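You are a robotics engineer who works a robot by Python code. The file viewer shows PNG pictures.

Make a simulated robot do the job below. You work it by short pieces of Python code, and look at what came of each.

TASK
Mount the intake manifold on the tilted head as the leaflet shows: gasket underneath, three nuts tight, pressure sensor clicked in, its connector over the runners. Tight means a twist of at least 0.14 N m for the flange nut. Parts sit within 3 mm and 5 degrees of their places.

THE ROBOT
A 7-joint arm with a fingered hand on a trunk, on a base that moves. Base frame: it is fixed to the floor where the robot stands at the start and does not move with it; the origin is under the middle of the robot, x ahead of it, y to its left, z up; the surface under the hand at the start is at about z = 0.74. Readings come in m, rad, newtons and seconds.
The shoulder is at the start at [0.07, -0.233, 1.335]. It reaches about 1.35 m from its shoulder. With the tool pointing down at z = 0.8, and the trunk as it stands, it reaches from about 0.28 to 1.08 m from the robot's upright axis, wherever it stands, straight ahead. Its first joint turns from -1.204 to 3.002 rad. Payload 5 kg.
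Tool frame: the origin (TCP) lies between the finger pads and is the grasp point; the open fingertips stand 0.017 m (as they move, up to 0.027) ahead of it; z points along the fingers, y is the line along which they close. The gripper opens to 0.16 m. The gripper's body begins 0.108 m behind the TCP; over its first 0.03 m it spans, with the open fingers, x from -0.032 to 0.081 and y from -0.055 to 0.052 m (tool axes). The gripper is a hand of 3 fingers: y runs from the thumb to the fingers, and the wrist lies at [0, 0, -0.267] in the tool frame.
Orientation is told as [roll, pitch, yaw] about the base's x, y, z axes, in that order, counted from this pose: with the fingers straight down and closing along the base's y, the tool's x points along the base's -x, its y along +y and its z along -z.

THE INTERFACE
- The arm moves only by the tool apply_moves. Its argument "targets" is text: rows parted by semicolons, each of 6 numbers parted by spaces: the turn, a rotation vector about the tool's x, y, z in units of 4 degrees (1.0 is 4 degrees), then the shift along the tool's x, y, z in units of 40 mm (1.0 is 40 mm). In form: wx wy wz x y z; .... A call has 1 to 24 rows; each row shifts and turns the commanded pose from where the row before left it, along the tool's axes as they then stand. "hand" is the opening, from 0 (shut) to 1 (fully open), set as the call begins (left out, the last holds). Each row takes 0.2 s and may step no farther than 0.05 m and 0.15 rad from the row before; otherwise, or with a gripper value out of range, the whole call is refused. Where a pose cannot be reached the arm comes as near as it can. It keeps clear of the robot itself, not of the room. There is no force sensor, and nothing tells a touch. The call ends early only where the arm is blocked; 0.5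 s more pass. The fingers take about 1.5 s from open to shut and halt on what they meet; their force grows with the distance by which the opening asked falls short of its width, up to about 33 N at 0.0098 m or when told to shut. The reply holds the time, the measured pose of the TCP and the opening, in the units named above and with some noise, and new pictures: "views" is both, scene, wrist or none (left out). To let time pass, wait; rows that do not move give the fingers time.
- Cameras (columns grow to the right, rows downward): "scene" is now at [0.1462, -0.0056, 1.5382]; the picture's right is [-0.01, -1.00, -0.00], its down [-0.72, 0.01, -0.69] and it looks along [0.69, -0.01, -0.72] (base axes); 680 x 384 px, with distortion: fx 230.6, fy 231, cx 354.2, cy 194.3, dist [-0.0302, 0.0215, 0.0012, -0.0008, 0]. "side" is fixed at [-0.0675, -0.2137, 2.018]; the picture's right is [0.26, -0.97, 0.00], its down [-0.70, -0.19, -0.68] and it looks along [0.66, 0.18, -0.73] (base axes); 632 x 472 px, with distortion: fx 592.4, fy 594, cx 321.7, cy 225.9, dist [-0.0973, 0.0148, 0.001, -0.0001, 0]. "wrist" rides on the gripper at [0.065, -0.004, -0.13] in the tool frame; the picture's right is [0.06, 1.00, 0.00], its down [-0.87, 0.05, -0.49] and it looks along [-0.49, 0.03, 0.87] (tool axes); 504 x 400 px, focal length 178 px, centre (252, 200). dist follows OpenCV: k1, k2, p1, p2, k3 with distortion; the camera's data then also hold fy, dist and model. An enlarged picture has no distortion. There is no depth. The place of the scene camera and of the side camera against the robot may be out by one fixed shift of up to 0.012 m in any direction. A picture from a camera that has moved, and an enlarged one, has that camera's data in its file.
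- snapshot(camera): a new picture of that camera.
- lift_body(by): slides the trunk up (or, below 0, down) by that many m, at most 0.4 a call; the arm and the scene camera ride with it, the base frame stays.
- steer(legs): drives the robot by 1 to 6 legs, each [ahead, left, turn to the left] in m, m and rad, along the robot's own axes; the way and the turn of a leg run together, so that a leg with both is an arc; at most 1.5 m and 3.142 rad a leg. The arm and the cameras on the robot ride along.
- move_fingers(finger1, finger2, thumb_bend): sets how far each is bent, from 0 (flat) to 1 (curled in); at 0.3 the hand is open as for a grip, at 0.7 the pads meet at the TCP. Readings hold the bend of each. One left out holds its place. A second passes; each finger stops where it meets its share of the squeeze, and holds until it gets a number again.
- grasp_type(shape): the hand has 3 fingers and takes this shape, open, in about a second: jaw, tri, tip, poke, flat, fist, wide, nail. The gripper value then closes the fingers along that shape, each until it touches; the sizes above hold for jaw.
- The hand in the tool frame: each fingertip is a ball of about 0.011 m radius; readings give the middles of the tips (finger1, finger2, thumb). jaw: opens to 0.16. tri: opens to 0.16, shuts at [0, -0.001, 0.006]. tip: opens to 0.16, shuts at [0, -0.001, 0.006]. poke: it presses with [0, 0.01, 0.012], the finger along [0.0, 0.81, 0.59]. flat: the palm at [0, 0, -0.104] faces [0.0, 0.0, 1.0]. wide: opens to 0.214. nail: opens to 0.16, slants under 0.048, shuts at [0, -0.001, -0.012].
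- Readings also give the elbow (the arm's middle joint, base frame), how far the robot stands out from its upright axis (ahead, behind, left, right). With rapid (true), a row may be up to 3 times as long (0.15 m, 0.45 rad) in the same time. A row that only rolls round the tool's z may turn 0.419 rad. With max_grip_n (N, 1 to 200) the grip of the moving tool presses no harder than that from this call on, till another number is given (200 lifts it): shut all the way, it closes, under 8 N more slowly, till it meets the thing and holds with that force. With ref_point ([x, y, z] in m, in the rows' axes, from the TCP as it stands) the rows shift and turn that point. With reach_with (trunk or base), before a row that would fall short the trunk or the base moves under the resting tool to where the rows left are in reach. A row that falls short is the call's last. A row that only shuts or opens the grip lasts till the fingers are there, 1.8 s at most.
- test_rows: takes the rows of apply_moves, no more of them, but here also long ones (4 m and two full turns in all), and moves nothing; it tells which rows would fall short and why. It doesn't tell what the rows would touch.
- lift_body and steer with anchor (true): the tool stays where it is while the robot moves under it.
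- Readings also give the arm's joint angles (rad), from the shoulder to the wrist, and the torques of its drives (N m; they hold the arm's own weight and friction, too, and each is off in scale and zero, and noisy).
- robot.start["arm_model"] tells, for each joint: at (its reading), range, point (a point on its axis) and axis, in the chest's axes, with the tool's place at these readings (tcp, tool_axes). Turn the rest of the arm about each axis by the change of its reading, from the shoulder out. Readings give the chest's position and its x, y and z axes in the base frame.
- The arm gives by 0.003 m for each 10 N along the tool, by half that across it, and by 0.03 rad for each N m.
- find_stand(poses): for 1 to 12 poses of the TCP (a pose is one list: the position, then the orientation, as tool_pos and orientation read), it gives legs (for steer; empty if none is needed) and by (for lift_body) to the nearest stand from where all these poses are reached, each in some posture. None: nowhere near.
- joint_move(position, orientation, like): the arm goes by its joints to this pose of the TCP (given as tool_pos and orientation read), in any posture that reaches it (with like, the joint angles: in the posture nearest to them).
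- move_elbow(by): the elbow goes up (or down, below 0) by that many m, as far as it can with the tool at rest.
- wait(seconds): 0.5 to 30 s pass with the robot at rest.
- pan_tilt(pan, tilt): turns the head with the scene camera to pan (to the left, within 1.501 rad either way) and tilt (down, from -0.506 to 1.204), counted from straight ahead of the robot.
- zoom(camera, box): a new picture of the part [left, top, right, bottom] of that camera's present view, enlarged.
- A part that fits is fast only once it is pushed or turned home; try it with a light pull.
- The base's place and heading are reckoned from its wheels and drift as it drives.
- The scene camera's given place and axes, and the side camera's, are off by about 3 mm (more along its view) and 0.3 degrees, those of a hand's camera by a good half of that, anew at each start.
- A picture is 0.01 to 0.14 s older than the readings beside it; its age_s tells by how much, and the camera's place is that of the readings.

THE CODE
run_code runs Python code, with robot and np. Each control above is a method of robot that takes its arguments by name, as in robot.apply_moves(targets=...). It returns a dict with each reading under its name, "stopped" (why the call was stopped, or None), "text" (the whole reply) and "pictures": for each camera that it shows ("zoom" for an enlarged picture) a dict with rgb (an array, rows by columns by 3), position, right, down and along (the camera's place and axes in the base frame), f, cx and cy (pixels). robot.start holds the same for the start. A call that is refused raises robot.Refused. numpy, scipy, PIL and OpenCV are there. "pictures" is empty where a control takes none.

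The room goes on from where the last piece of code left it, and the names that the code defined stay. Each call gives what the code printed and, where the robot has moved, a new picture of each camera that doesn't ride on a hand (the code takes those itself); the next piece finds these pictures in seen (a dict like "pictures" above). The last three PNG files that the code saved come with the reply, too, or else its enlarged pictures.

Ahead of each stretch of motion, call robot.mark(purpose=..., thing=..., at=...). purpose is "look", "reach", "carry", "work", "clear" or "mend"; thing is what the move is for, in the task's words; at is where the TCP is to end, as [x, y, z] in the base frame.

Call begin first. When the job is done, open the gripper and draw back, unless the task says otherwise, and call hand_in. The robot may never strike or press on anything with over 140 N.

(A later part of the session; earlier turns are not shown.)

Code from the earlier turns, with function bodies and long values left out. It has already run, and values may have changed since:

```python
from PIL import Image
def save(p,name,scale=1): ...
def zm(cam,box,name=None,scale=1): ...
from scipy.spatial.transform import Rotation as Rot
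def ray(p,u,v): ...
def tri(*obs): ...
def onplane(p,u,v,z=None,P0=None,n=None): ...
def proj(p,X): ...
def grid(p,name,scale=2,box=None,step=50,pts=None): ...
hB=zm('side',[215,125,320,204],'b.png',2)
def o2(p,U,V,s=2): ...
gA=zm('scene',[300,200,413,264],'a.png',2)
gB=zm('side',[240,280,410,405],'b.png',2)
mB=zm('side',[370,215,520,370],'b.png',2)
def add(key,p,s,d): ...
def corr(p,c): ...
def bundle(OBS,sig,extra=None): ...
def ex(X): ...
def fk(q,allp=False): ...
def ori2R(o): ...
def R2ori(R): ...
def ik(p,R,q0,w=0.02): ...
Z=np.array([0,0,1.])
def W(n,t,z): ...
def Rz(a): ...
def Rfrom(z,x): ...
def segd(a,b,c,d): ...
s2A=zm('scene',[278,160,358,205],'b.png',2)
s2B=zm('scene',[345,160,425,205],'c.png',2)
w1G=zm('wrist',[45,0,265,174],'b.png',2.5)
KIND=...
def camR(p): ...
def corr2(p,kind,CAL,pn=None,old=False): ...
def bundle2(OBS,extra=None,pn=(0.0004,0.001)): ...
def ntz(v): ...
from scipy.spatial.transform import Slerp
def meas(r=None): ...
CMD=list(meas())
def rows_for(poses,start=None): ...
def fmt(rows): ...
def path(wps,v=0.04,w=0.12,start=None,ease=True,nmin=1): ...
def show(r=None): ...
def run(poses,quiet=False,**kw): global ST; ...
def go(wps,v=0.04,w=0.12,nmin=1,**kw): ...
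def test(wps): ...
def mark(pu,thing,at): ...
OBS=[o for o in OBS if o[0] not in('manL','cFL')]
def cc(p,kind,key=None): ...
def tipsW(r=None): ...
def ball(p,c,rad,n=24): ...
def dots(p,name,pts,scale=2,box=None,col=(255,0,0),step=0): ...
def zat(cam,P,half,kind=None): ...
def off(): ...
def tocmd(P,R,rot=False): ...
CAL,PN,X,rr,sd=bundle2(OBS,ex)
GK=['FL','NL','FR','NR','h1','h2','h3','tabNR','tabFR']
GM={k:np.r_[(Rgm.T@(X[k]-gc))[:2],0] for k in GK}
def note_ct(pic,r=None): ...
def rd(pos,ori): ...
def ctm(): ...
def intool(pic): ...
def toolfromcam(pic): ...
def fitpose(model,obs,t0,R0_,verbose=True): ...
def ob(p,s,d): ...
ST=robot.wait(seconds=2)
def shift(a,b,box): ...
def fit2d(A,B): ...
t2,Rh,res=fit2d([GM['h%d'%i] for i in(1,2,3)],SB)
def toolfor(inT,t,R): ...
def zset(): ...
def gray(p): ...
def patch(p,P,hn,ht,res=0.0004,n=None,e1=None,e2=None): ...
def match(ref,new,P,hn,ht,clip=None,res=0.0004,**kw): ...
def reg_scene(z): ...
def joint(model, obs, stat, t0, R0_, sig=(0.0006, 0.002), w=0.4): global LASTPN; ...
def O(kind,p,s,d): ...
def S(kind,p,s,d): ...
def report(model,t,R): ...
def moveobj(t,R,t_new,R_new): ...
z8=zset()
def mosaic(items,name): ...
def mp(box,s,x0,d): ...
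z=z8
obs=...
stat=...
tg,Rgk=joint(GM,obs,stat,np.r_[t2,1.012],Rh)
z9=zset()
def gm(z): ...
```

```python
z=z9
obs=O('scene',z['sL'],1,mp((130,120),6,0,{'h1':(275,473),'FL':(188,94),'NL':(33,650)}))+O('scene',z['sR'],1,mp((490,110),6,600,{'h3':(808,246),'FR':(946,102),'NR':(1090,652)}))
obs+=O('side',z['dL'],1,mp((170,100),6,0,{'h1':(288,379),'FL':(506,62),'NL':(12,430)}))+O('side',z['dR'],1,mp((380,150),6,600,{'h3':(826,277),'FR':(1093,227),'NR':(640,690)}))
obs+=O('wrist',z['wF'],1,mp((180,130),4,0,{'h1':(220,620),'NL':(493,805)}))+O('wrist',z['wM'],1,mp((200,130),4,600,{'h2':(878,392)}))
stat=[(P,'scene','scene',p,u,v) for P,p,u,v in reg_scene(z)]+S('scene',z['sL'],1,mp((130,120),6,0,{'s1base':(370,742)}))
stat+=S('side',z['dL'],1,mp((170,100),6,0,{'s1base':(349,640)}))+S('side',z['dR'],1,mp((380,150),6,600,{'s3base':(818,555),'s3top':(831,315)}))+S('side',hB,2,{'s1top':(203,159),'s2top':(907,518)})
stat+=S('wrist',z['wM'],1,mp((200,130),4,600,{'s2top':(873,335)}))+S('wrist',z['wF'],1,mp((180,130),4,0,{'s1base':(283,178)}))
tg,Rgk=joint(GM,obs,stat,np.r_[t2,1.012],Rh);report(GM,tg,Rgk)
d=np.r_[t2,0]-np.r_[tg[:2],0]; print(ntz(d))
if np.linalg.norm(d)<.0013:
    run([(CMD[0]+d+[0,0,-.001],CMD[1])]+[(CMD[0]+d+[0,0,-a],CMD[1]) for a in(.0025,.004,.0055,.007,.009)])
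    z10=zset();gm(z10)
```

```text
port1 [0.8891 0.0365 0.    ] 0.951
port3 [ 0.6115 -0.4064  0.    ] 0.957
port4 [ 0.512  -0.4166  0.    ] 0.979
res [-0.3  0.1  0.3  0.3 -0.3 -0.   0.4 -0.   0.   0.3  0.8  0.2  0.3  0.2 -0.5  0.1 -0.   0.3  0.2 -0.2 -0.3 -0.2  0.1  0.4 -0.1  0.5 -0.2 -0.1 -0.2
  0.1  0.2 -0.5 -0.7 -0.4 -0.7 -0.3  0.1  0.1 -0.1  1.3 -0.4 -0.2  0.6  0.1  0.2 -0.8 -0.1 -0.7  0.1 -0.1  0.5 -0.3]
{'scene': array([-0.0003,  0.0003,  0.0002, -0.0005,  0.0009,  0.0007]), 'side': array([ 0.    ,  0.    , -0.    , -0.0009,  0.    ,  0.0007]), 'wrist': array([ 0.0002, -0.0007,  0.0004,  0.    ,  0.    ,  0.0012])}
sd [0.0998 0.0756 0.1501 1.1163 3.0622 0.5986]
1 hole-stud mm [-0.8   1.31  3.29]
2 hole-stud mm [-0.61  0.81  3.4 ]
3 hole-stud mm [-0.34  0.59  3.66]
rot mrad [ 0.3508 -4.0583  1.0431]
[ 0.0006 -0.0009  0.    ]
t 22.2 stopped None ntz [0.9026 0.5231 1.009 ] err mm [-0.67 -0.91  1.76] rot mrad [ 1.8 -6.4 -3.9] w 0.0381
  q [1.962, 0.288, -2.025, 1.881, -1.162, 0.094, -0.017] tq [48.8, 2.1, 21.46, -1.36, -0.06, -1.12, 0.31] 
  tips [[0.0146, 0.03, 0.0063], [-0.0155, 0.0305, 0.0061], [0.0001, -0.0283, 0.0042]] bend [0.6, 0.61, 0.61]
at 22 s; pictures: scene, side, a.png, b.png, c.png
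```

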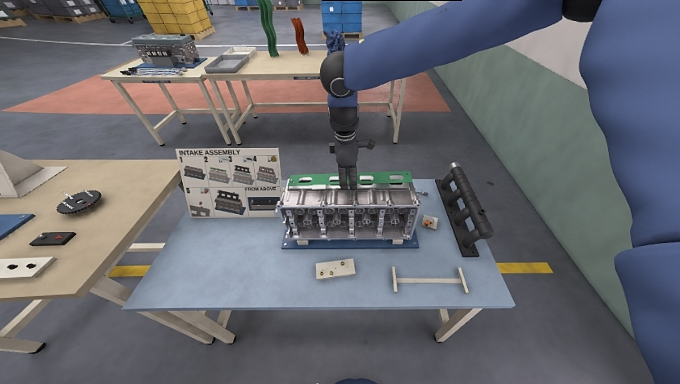

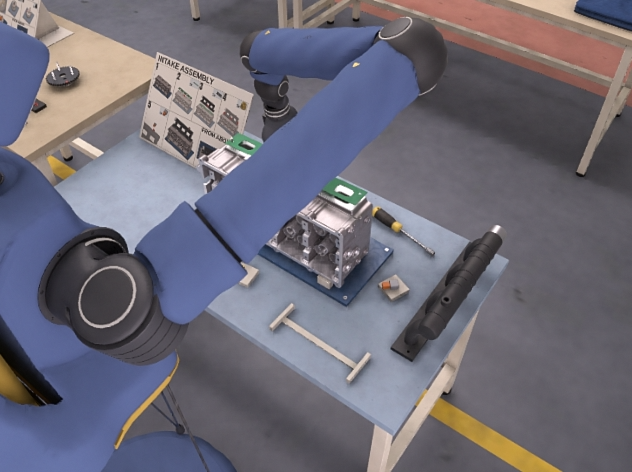

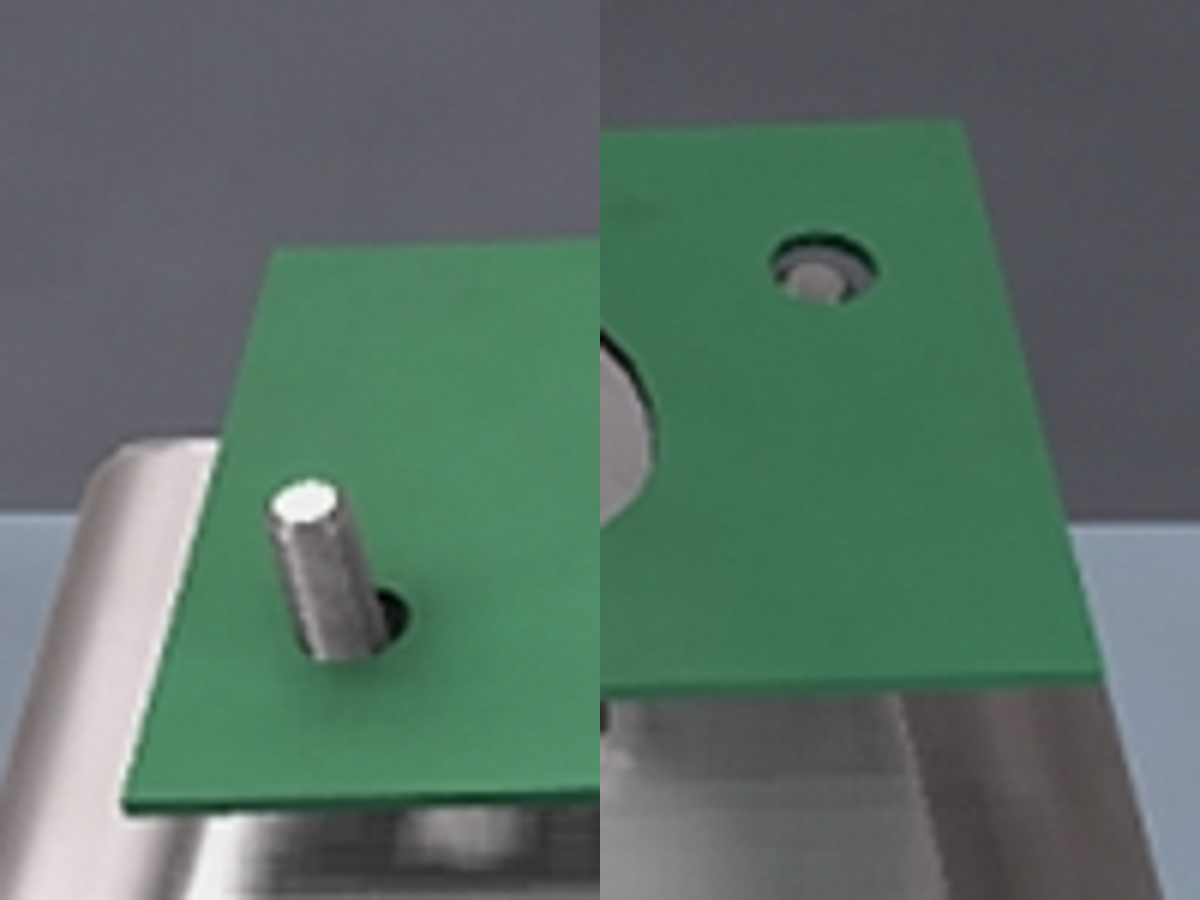

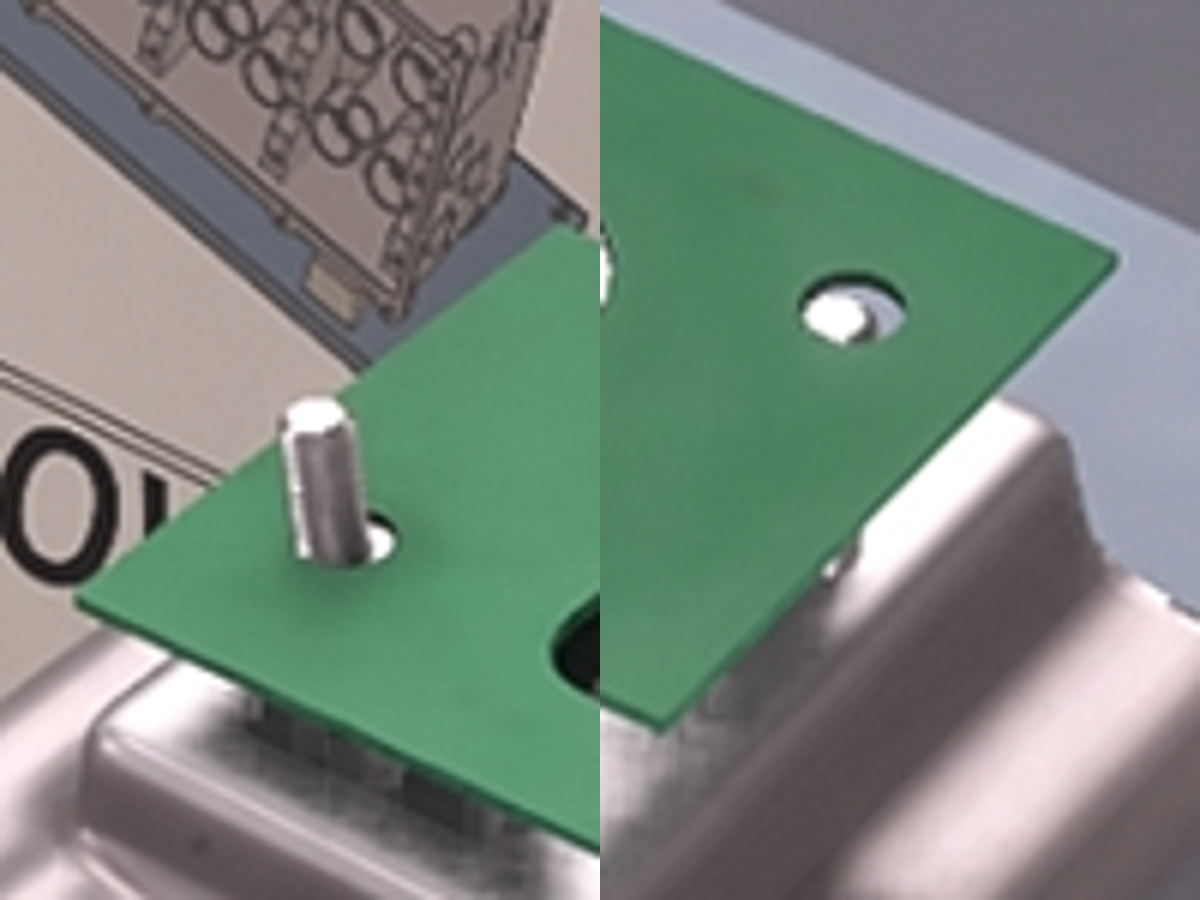

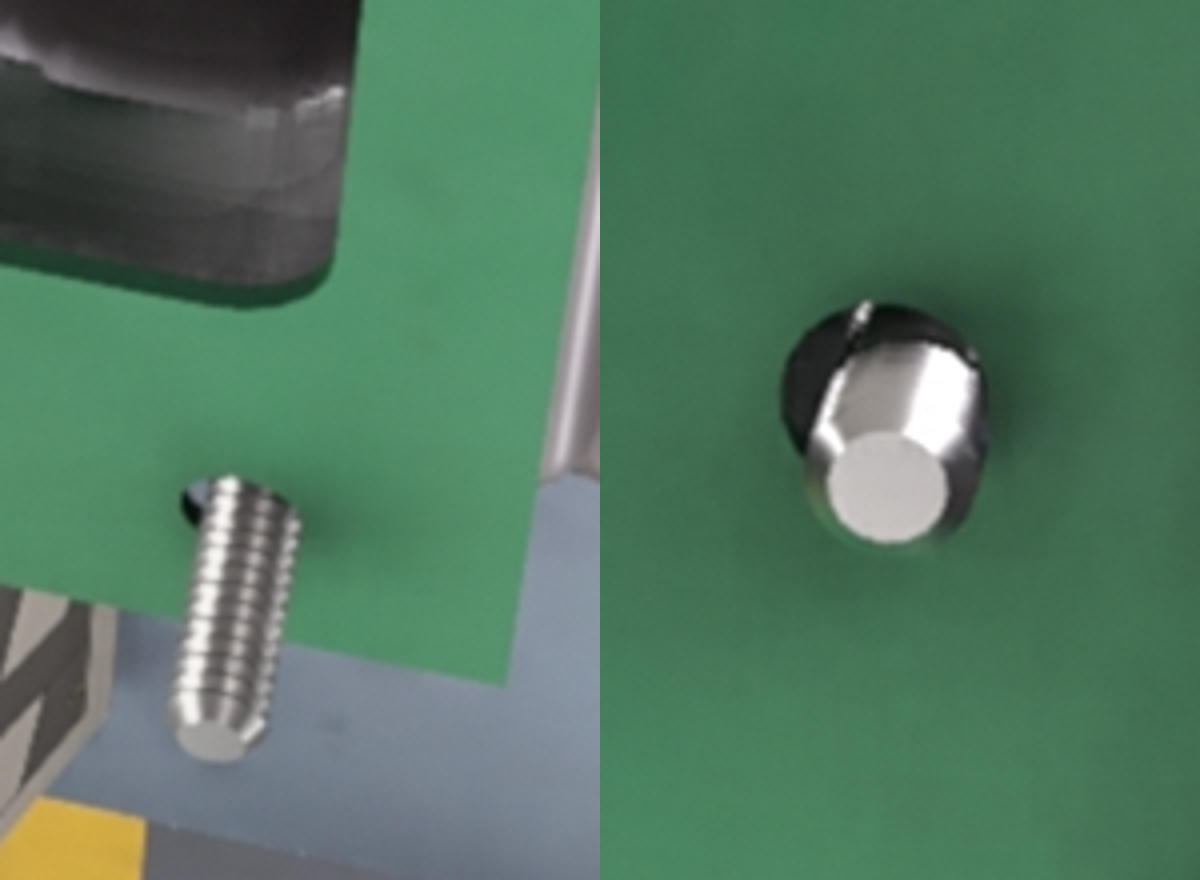

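```python
d=W(-.0006,.0011,0)
run([(CMD[0]+d,CMD[1]),(CMD[0]+d,CMD[1])]+[(CMD[0]+d+[0,0,-a],CMD[1]) for a in(.001,.0025,.004,.0055)])
z11=zset();gm(z11)
```

```text
t 23.8 stopped None ntz [0.9018 0.5236 1.0024] err mm [-0.79 -1.53  0.66] rot mrad [ 3.8 -6.4 -1.9] w 0.0381
  q [1.962, 0.284, -2.037, 1.885, -1.148, 0.089, -0.014] tq [48.4, 2.34, 20.67, 0.15, 0.1, -0.87, 0.37] 
  tips [[0.0146, 0.03, 0.0063], [-0.0155, 0.0305, 0.0061], [0.0001, -0.0283, 0.0042]] bend [0.6, 0.61, 0.61]
at 24 s; pictures: scene, side, a.png, b.png, c.png
```

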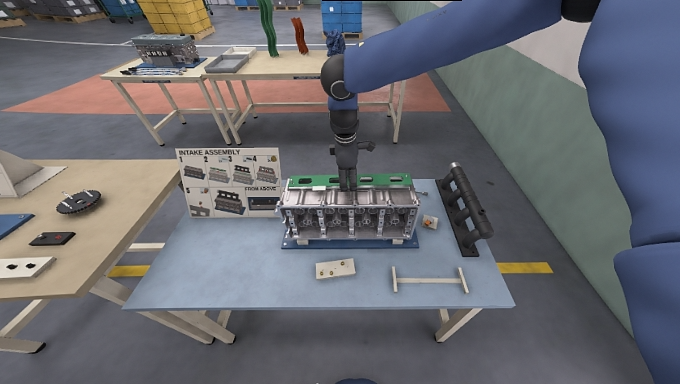

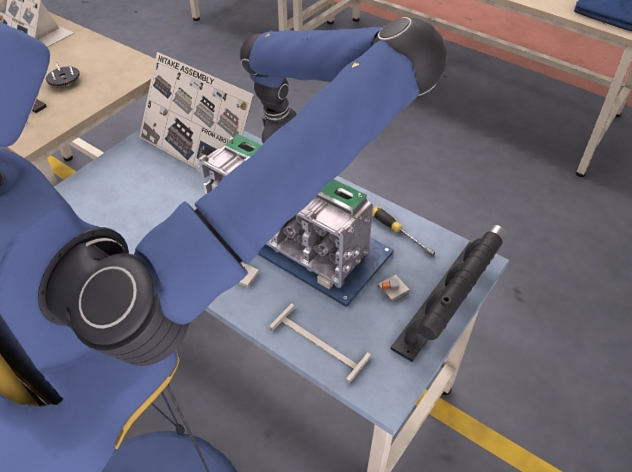

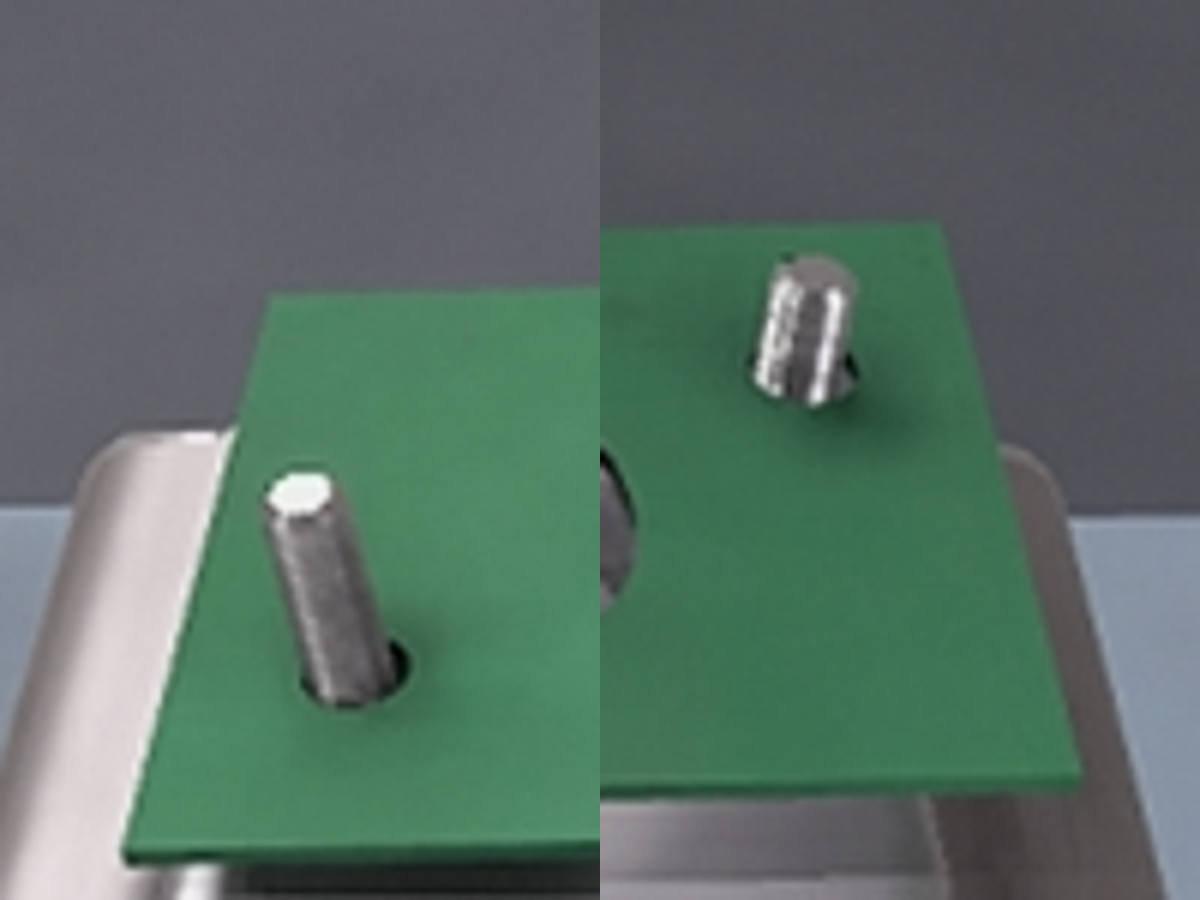

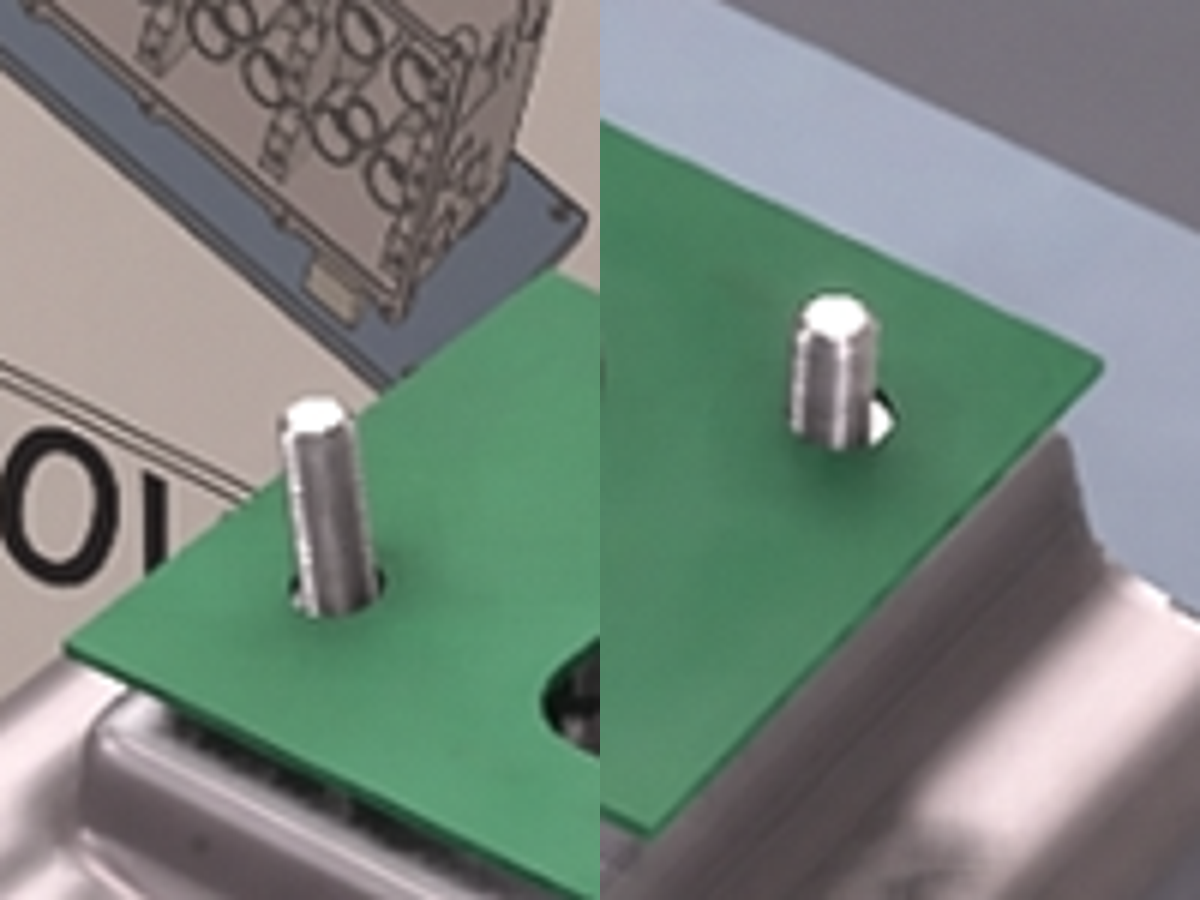

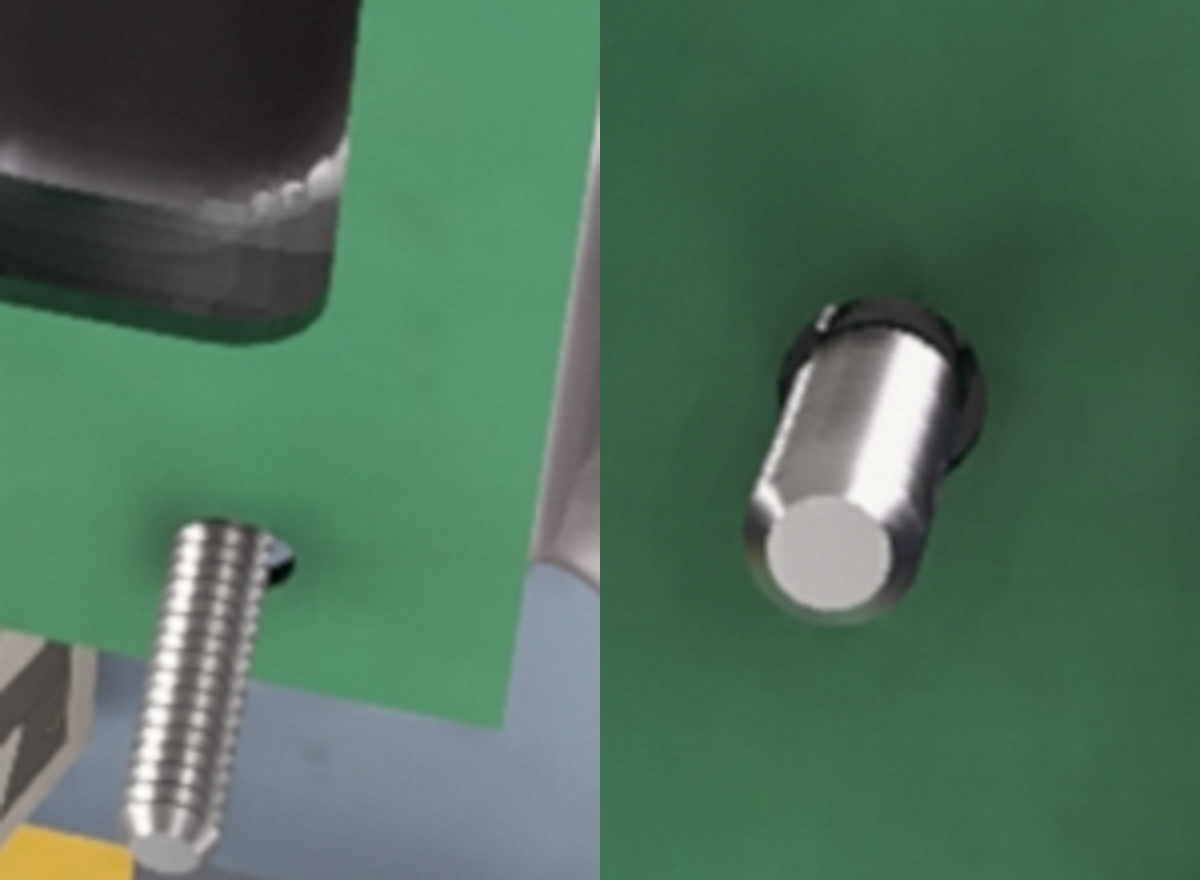

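```python
z=z11
KIND.update(wrist11=('wrist',False),scene11=('scene',False))
add('wrist11',z['wF'],1,mp((180,130),4,0,{'s1top':(166,853)}));add('wrist11',z['wM'],1,mp((200,130),4,600,{'s2top':(829,553)}))
add('side',z['dL'],1,mp((170,100),6,0,{'s1top':(316,413)}));add('side',z['dR'],1,mp((380,150),6,600,{'s3top':(835,313),'s3base':(818,555)}))
add('scene11',z['sL'],1,mp((130,120),6,0,{'s1top':(300,494)}));add('scene11',z['sR'],1,mp((490,110),6,600,{'s3top':(820,274)}))
mS=zm('scene',[425,155,515,265]);save(mS,'a.png',2)
run([(CMD[0]+[0,0,-a],CMD[1]) for a in(.002,.004)])
mark('clear','gasket',CMD[0]+[0,0,.06])
run([(CMD[0],CMD[1])],hand=0.5)
z12=zset();save(z12['sL'],'b.png',2);save(z12['sR'],'c.png',2)
for k in('manhole','mh2','boss','manR','manFL'): print(k,ntz(X[k]))
```

```text
t 24.6 stopped None ntz [0.902  0.5252 0.998 ] err mm [-0.66  0.12  0.26] rot mrad [ 3.8 -6.4 -1.9] w 0.0381
  q [1.957, 0.281, -2.039, 1.881, -1.147, 0.084, -0.014] tq [49.18, 3.94, 21.89, 1.53, -0.03, -0.8, 0.31] 
  tips [[0.0146, 0.03, 0.0063], [-0.0155, 0.0305, 0.0061], [0.0001, -0.0283, 0.0042]] bend [0.6, 0.61, 0.61]
t 26.1 stopped None ntz [0.9016 0.5237 0.9983] err mm [-1.04 -1.42  0.56] rot mrad [ 3.8 -6.4 -1.9] w 0.0792
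  q [1.957, 0.283, -2.039, 1.883, -1.147, 0.086, -0.016] tq [48.17, 1.99, 21.18, 0.3, 0.16, -0.74, 0.49] 
  tips [[0.0149, 0.05, 0.0076], [-0.0155, 0.0504, 0.0066], [-0.0001, -0.0526, 0.0047]] bend [0.5, 0.5, 0.5]
manhole [0.7568 0.0517 0.7547]
mh2 [0.9521 0.0792 0.7566]
boss [0.8603 0.0245 0.8779]
manR [0.7439 0.033  0.7551]
manFL [1.1716 0.0941 0.7531]
at 26 s; pictures: scene, side, a.png, b.png, c.png
```

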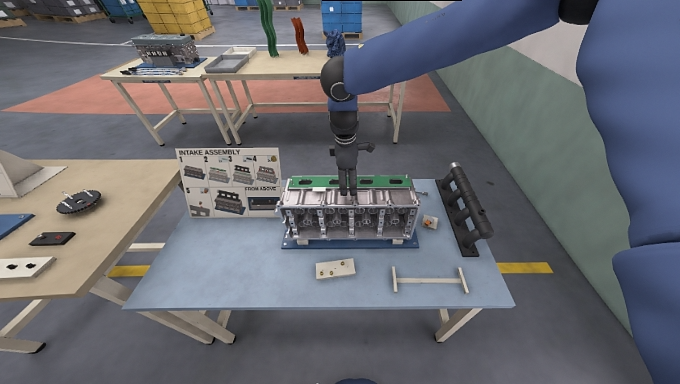

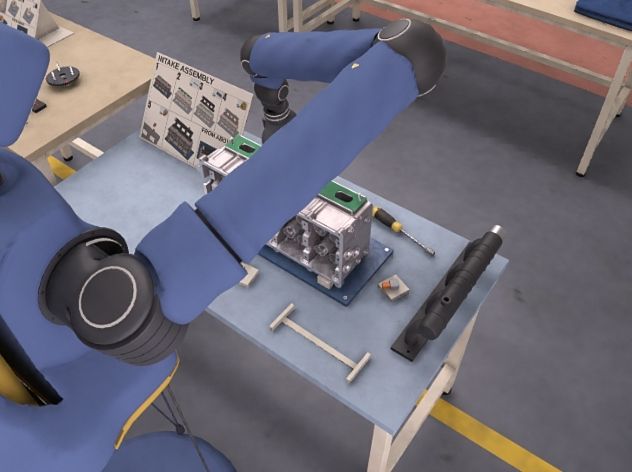

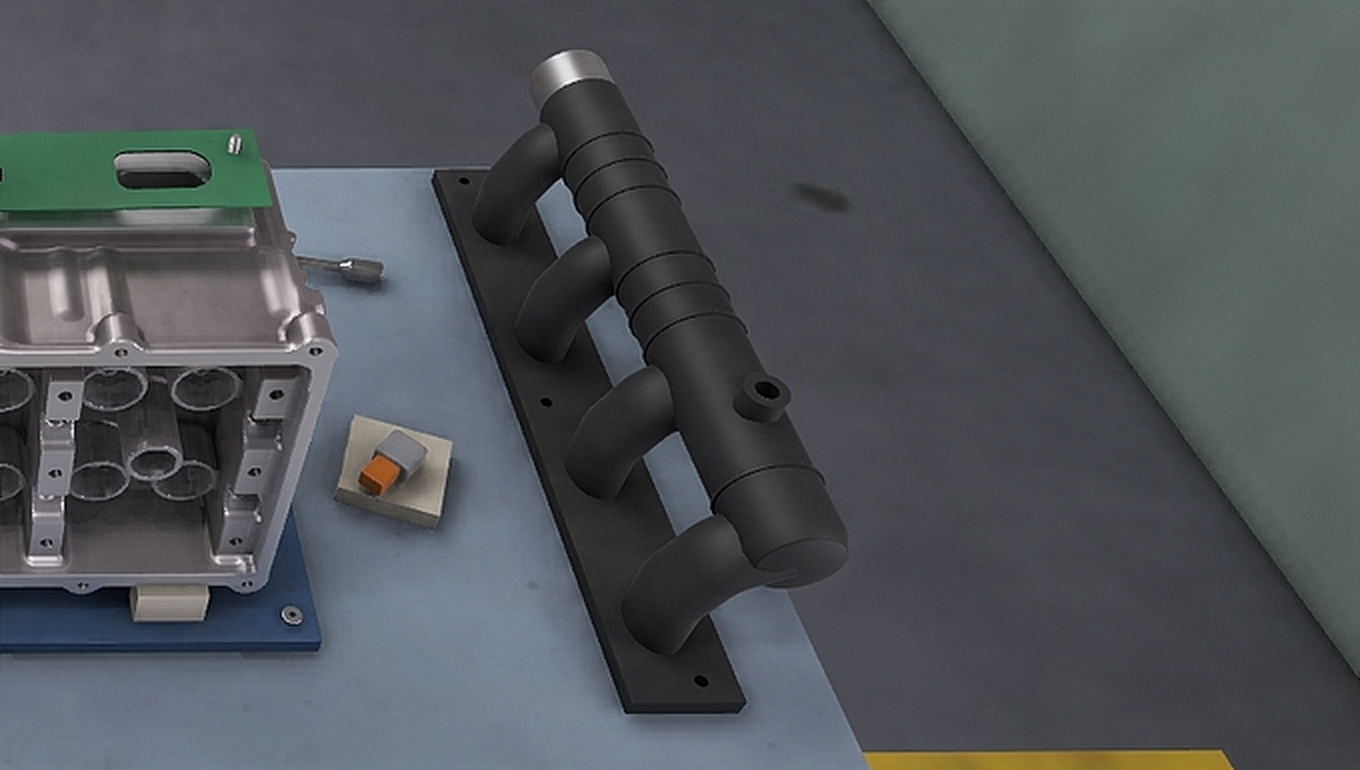

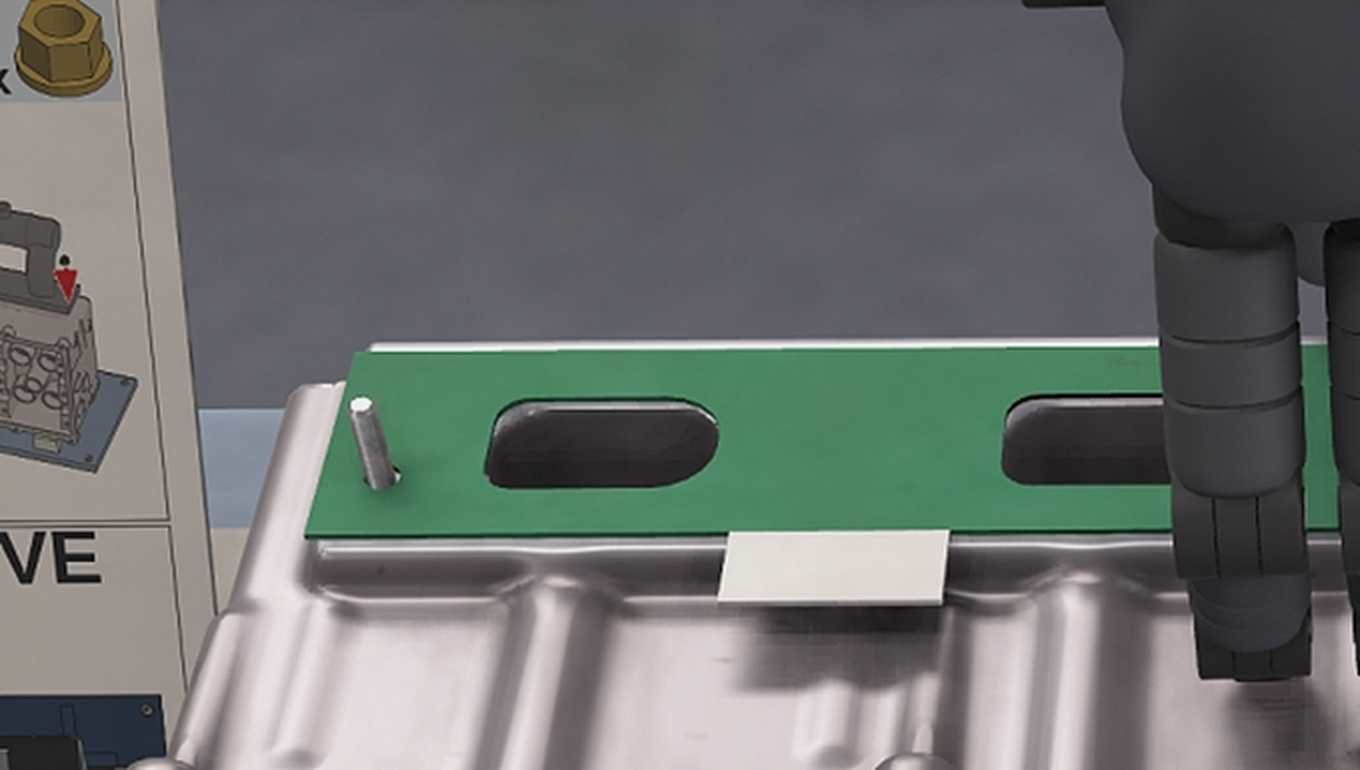

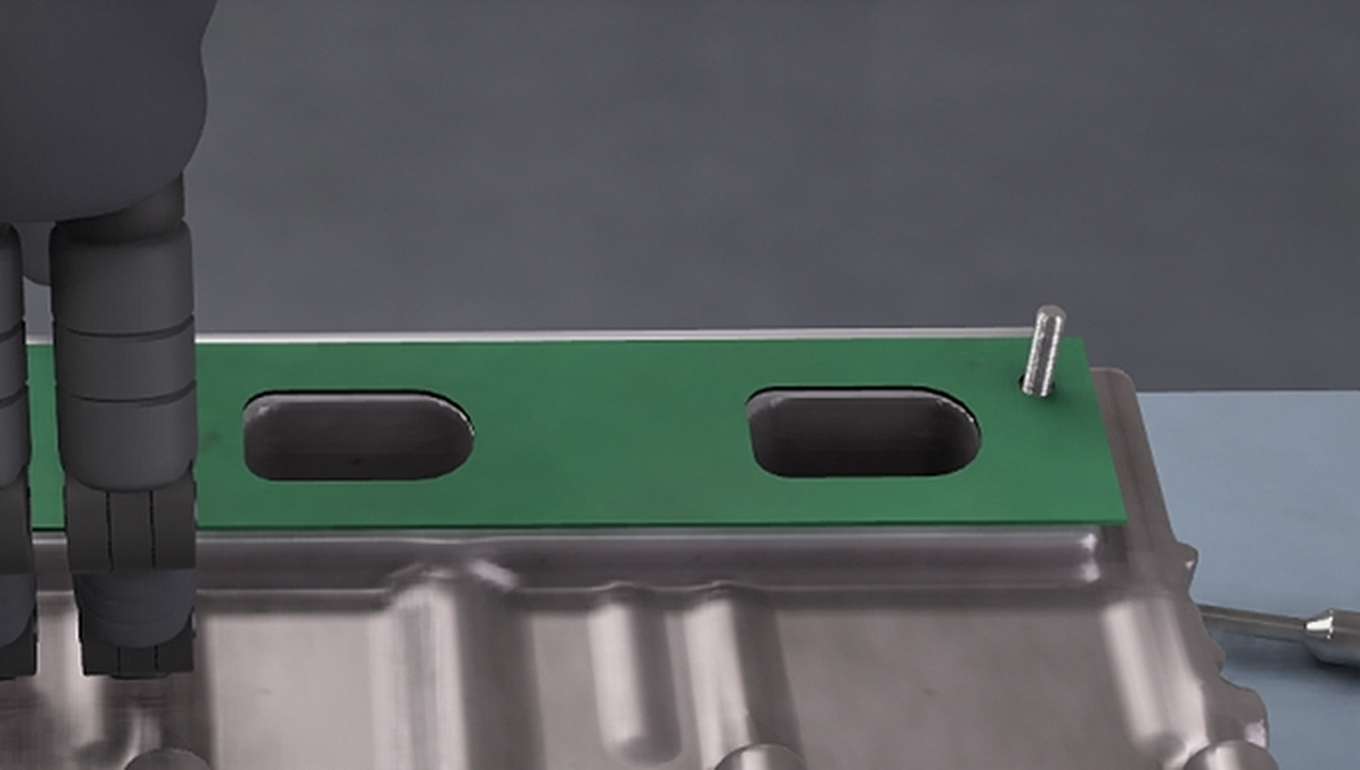

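```python
add('scene11',mS,2,{'manhole':(701,681),'mh2':(545,401),'mh1':(463,181),'boss':(767,389),'manR':(745,700),'manFL':(435,170),'manL':(626,702),'platescrew':(292,614),'boltC':(121,352),'boltD':(316,351),'shR':(438,517),'shF':(453,440)})
OBS=[o for o in OBS if not(o[0] in('shR','shF','shL') )]
add('wrist1',w1G,2.5,{'manL':(341,377)});add('side',gB,2,{'manL':(1117,501)});add('scene',gA,2,{'manL':(1127,290)})
def ex2(X):
    e=ex(X)
    for a,b in((1,2),(2,3),(1,3)):
        e.append((np.linalg.norm(X['h%d'%a]-X['h%d'%b])-np.linalg.norm(X['s%dtop'%a]-X['s%dtop'%b]))/.0002)
    for i in(1,2,3):
        e+=list((X['s%dtop'%i]-X['s%dbase'%i])[:2]/.0003)+[(X['s%dtop'%i][2]-X['s2top'][2])/.0003]
    for k in('mh1','mh2','manR','manL','manFL'): e.append((X[k][2]-X['manhole'][2])/.0005)
    return e
Xold=X
CAL,PN,X,rr,sd=bundle2(OBS,ex2,pn=(.0005,.0012))
print(CAL)
for k in 's1top s2top s3top s2base h1 h2 h3 mh1 mh2 manhole boss manR manL manFL nut1 nut2 nut3 trNR dshaft dtip tabFRc'.split(): print(k,ntz(X[k]))
print([(a,b,np.round(r,1)) for a,b,r in rr if np.linalg.norm(r)>1.1])
gc=np.mean([X[k] for k in('FL','NL','FR','NR')],axis=0); gd=X['FL']+X['NL']-X['FR']-X['NR'];gd[2]=0;gd/=np.linalg.norm(gd)
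Rgm=np.c_[np.cross(gd,Z),gd,Z];GM={k:np.r_[(Rgm.T@(X[k]-gc))[:2],0] for k in GK};print(GM)
t2,Rh,res=fit2d([GM['h%d'%i] for i in(1,2,3)],[X['s%dtop'%i] for i in(1,2,3)]);print(res*1e3)
tm,Rm,res=fit2d([GM['h%d'%i] for i in(1,2,3)],[X[k] for k in('mh1','mh2','manhole')]);print(res*1e3)
tm=np.r_[tm,X['manhole'][2]]
for k in 'boss manR manL manFL'.split(): print(k,Rm.T@(X[k]-tm))
refL=cc(s2A,'scene','scene2');refR=cc(s2B,'scene','scene2')
def circ(c,e1,e2,r,n=36): return [c+r*(e1*np.cos(a)+e2*np.sin(a)) for a in np.linspace(0,2*np.pi,n,endpoint=False)]
def plen(t,R,x=.040,zc=.087,r=.026): return sum([circ(t+R@[x,y,zc],R[:,0],R[:,2],r) for y in(-.183,-.135,-.03,0,.225)],[])
dots(cc(mS,'scene','scene11'),'a.png',plen(tm,Rm));dots(cc(mB,'side','side'),'b.png',plen(tm,Rm))
```

```text
{'wrist': array([ 0.0016, -0.0002, -0.0003, -0.0023, -0.002 ,  0.001 ]), 'scene': array([-0.0025, -0.0044,  0.0004, -0.0031, -0.0037,  0.0008]), 'side': array([ 0.0003, -0.003 ,  0.0083, -0.0027, -0.0027, -0.0023]), 'drift': array([-0.0027, -0.0088,  0.009 ])}
s1top [0.8973 0.7209 1.0059]
s2top [0.8957 0.5154 1.0059]
s3top [0.9222 0.319  1.0059]
s2base [0.8956 0.5153 0.9834]
h1 [0.6476 0.4393 0.7597]
h2 [0.641  0.2339 0.7599]
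h3 [0.6627 0.0368 0.7603]
mh1 [1.1588 0.0766 0.7545]
mh2 [0.953  0.0786 0.7553]
manhole [0.7569 0.0516 0.7546]
boss [0.8604 0.0243 0.8779]
manR [0.7441 0.0328 0.7549]
manL [0.7442 0.0938 0.7531]
manFL [1.1702 0.094  0.7544]
nut1 [0.6761 0.622  0.7643]
nut2 [0.6776 0.5873 0.7641]
nut3 [0.7138 0.5492 0.7639]
trNR [0.6775 0.5017 0.7555]
dshaft [1.091  0.277  0.7578]
dtip [1.0727 0.1559 0.75  ]
tabFRc [ 1.1842 -0.025   0.7445]
[('mh2', 'scene', array([1.4, 0.6])), ('manR', 'scene', array([0.9, 0.9])), ('trNR', 'side', array([-1.3, -0.4])), ('s2base', 'wrist1', array([0.5, 1.1])), ('trFR', 'wrist1', array([ 1.1, -1.6])), ('s1top', 'side', array([-0.1,  1.3])), ('manL', 'scene11', array([2.2, 0.6]))]
{'FL': array([0.0279, 0.2135, 0.    ]), 'NL': array([-0.0279,  0.2136,  0.    ]), 'FR': array([ 0.0278, -0.2134,  0.    ]), 'NR': array([-0.0278, -0.2136,  0.    ]), 'h1': array([-0.0109,  0.2006,  0.    ]), 'h2': array([-0.013 , -0.0049,  0.    ]), 'h3': array([ 0.013 , -0.2015,  0.    ]), 'tabNR': array([-0.0478,  0.0816,  0.    ]), 'tabFR': array([-0.0278,  0.0816,  0.    ])}
[[ 0.0034  0.0301]
 [ 0.014   0.0103]
 [-0.0174 -0.0405]]
[[-0.0228  0.1669]
 [ 0.1223 -0.3465]
 [-0.0995  0.1796]]
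boss [ 0.0407 -0.0979  0.1233]
manR [ 0.0319 -0.2142  0.0003]
manL [-0.0291 -0.2138 -0.0015]
manFL [-0.0281  0.2121 -0.0002]
at 26 s; pictures: a.png, b.png
```

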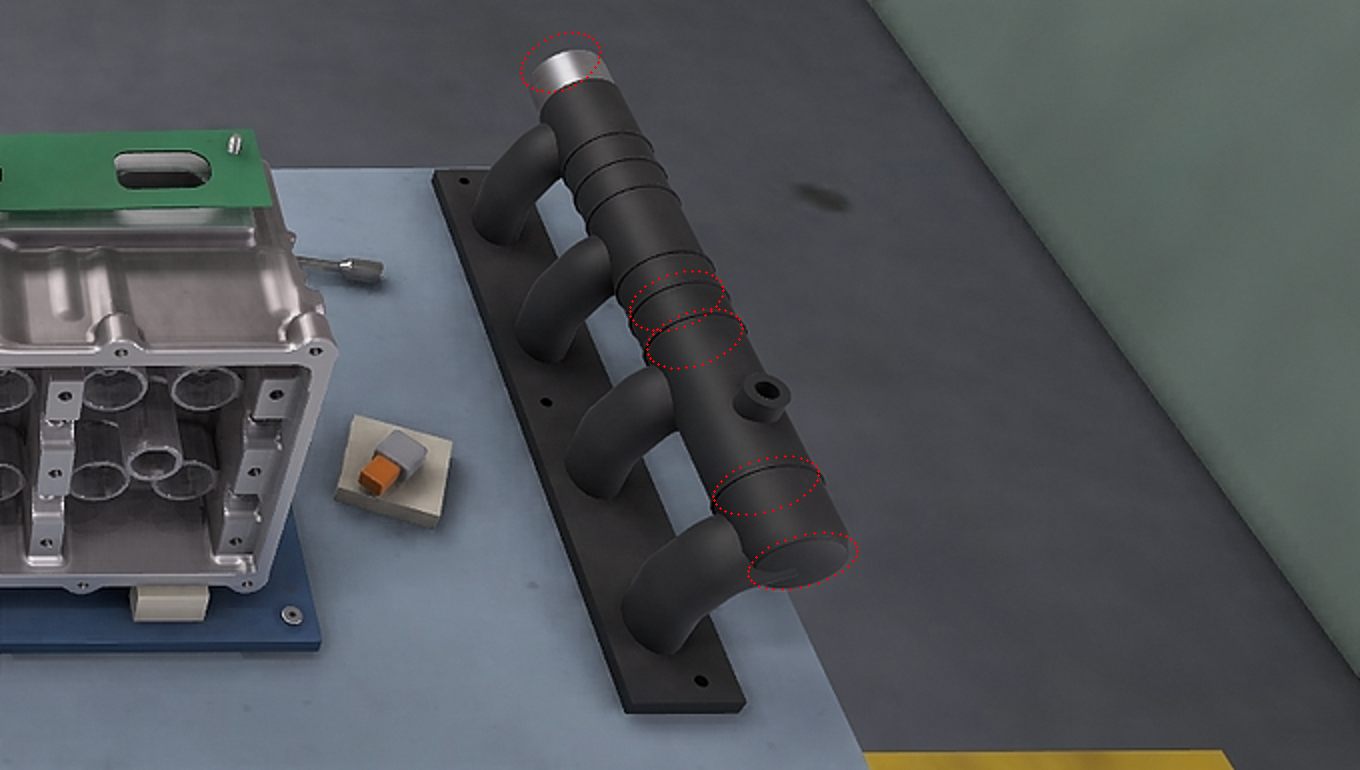

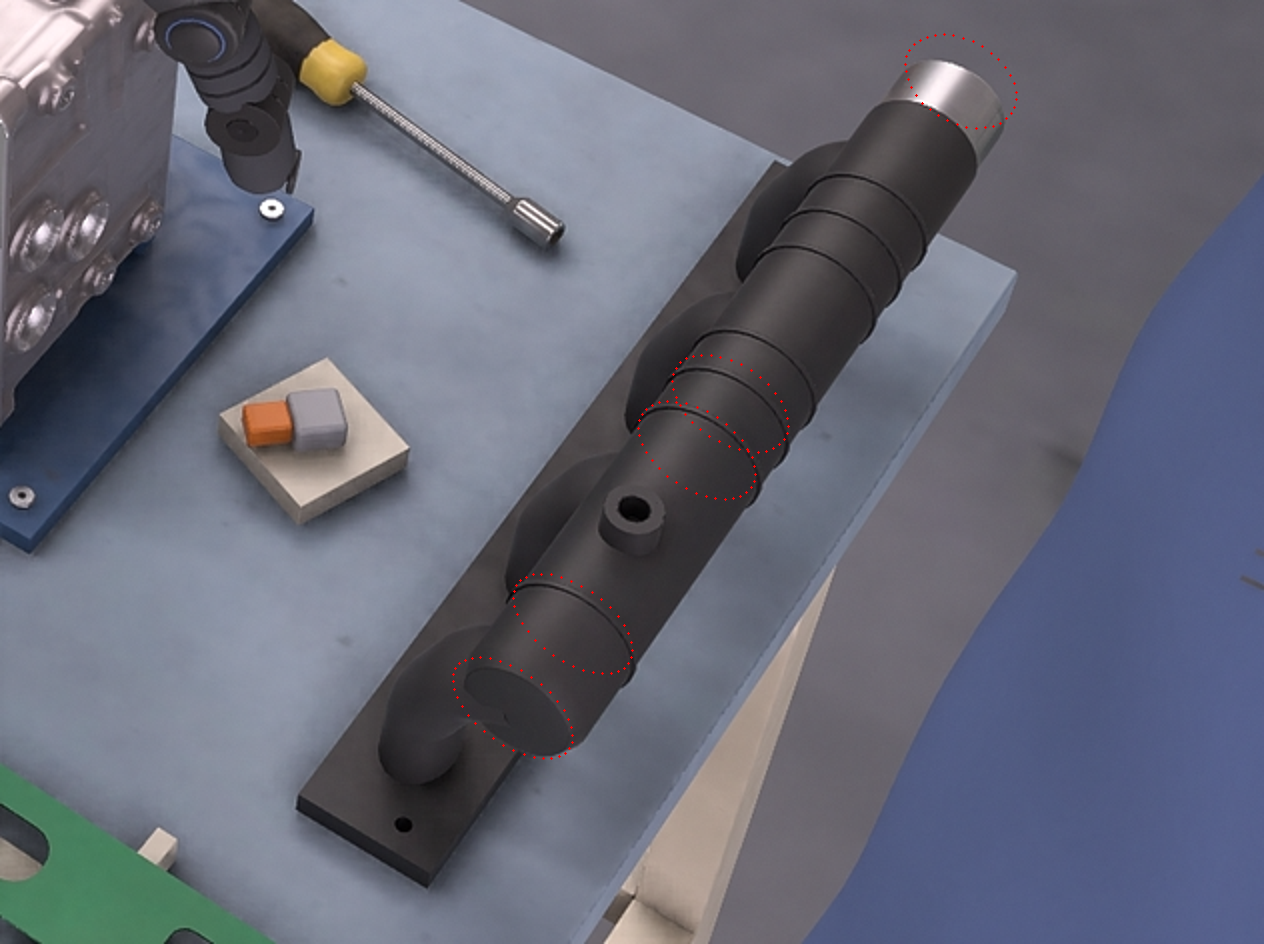

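```python
MM={k:GM[k] for k in('h1','h2','h3')};MM.update(boss=np.array([.0407,-.0979,.1233]),NR=np.array([-.028,-.2137,0]),FR=np.array([.032,-.2137,0]),NL=np.array([-.028,.2135,0]))
Rp=Rfrom(-Z,-Rm[:,1]);Pp=tm+Rm@[.0407-.001,-.001,.084]
sl=Slerp([0,1],Rot.from_matrix([CMD[1],Rp]))
wps=[(CMD[0]+[0,0,.055],CMD[1]),(W(.925,.36,1.09),sl(.35).as_matrix()),(W(.955,.10,1.03),sl(.85).as_matrix()),(Pp+[0,0,.06],Rp)]
test(wps)
mark('reach','intake manifold',Pp)
go(wps,hand=0.53)
w13=robot.snapshot(camera='wrist')['pictures']['wrist'];note_ct(w13);dots(cc(w13,'wrist'),'a.png',plen(tm,Rm,.0407,.085)+[tm+Rm@v for v in MM.values()],2.5)
```

```text
18 every row is in reach
fingertips at the last pose, as now bent (base frame): [[0.907, -0.26, 0.892], [0.935, -0.271, 0.892], [0.885, -0.361, 0.894]]
t 30.2 stopped None ntz [0.9576 0.0274 0.8967] err mm [ 0.33  1.78 -1.9 ] rot mrad [ 2.  -3.   1.8] w 0.084
  q [1.881, 0.908, -2.224, 1.611, -1.155, 0.166, 0.682] tq [43.25, -10.98, 23.02, 2.38, 0.35, -0.4, 0.33] 
  tips [[0.0147, 0.0529, 0.0072], [-0.015, 0.0527, 0.0067], [0.0003, -0.0541, 0.0047]] bend [0.49, 0.49, 0.49]
at 30 s; pictures: scene, side, a.png
```

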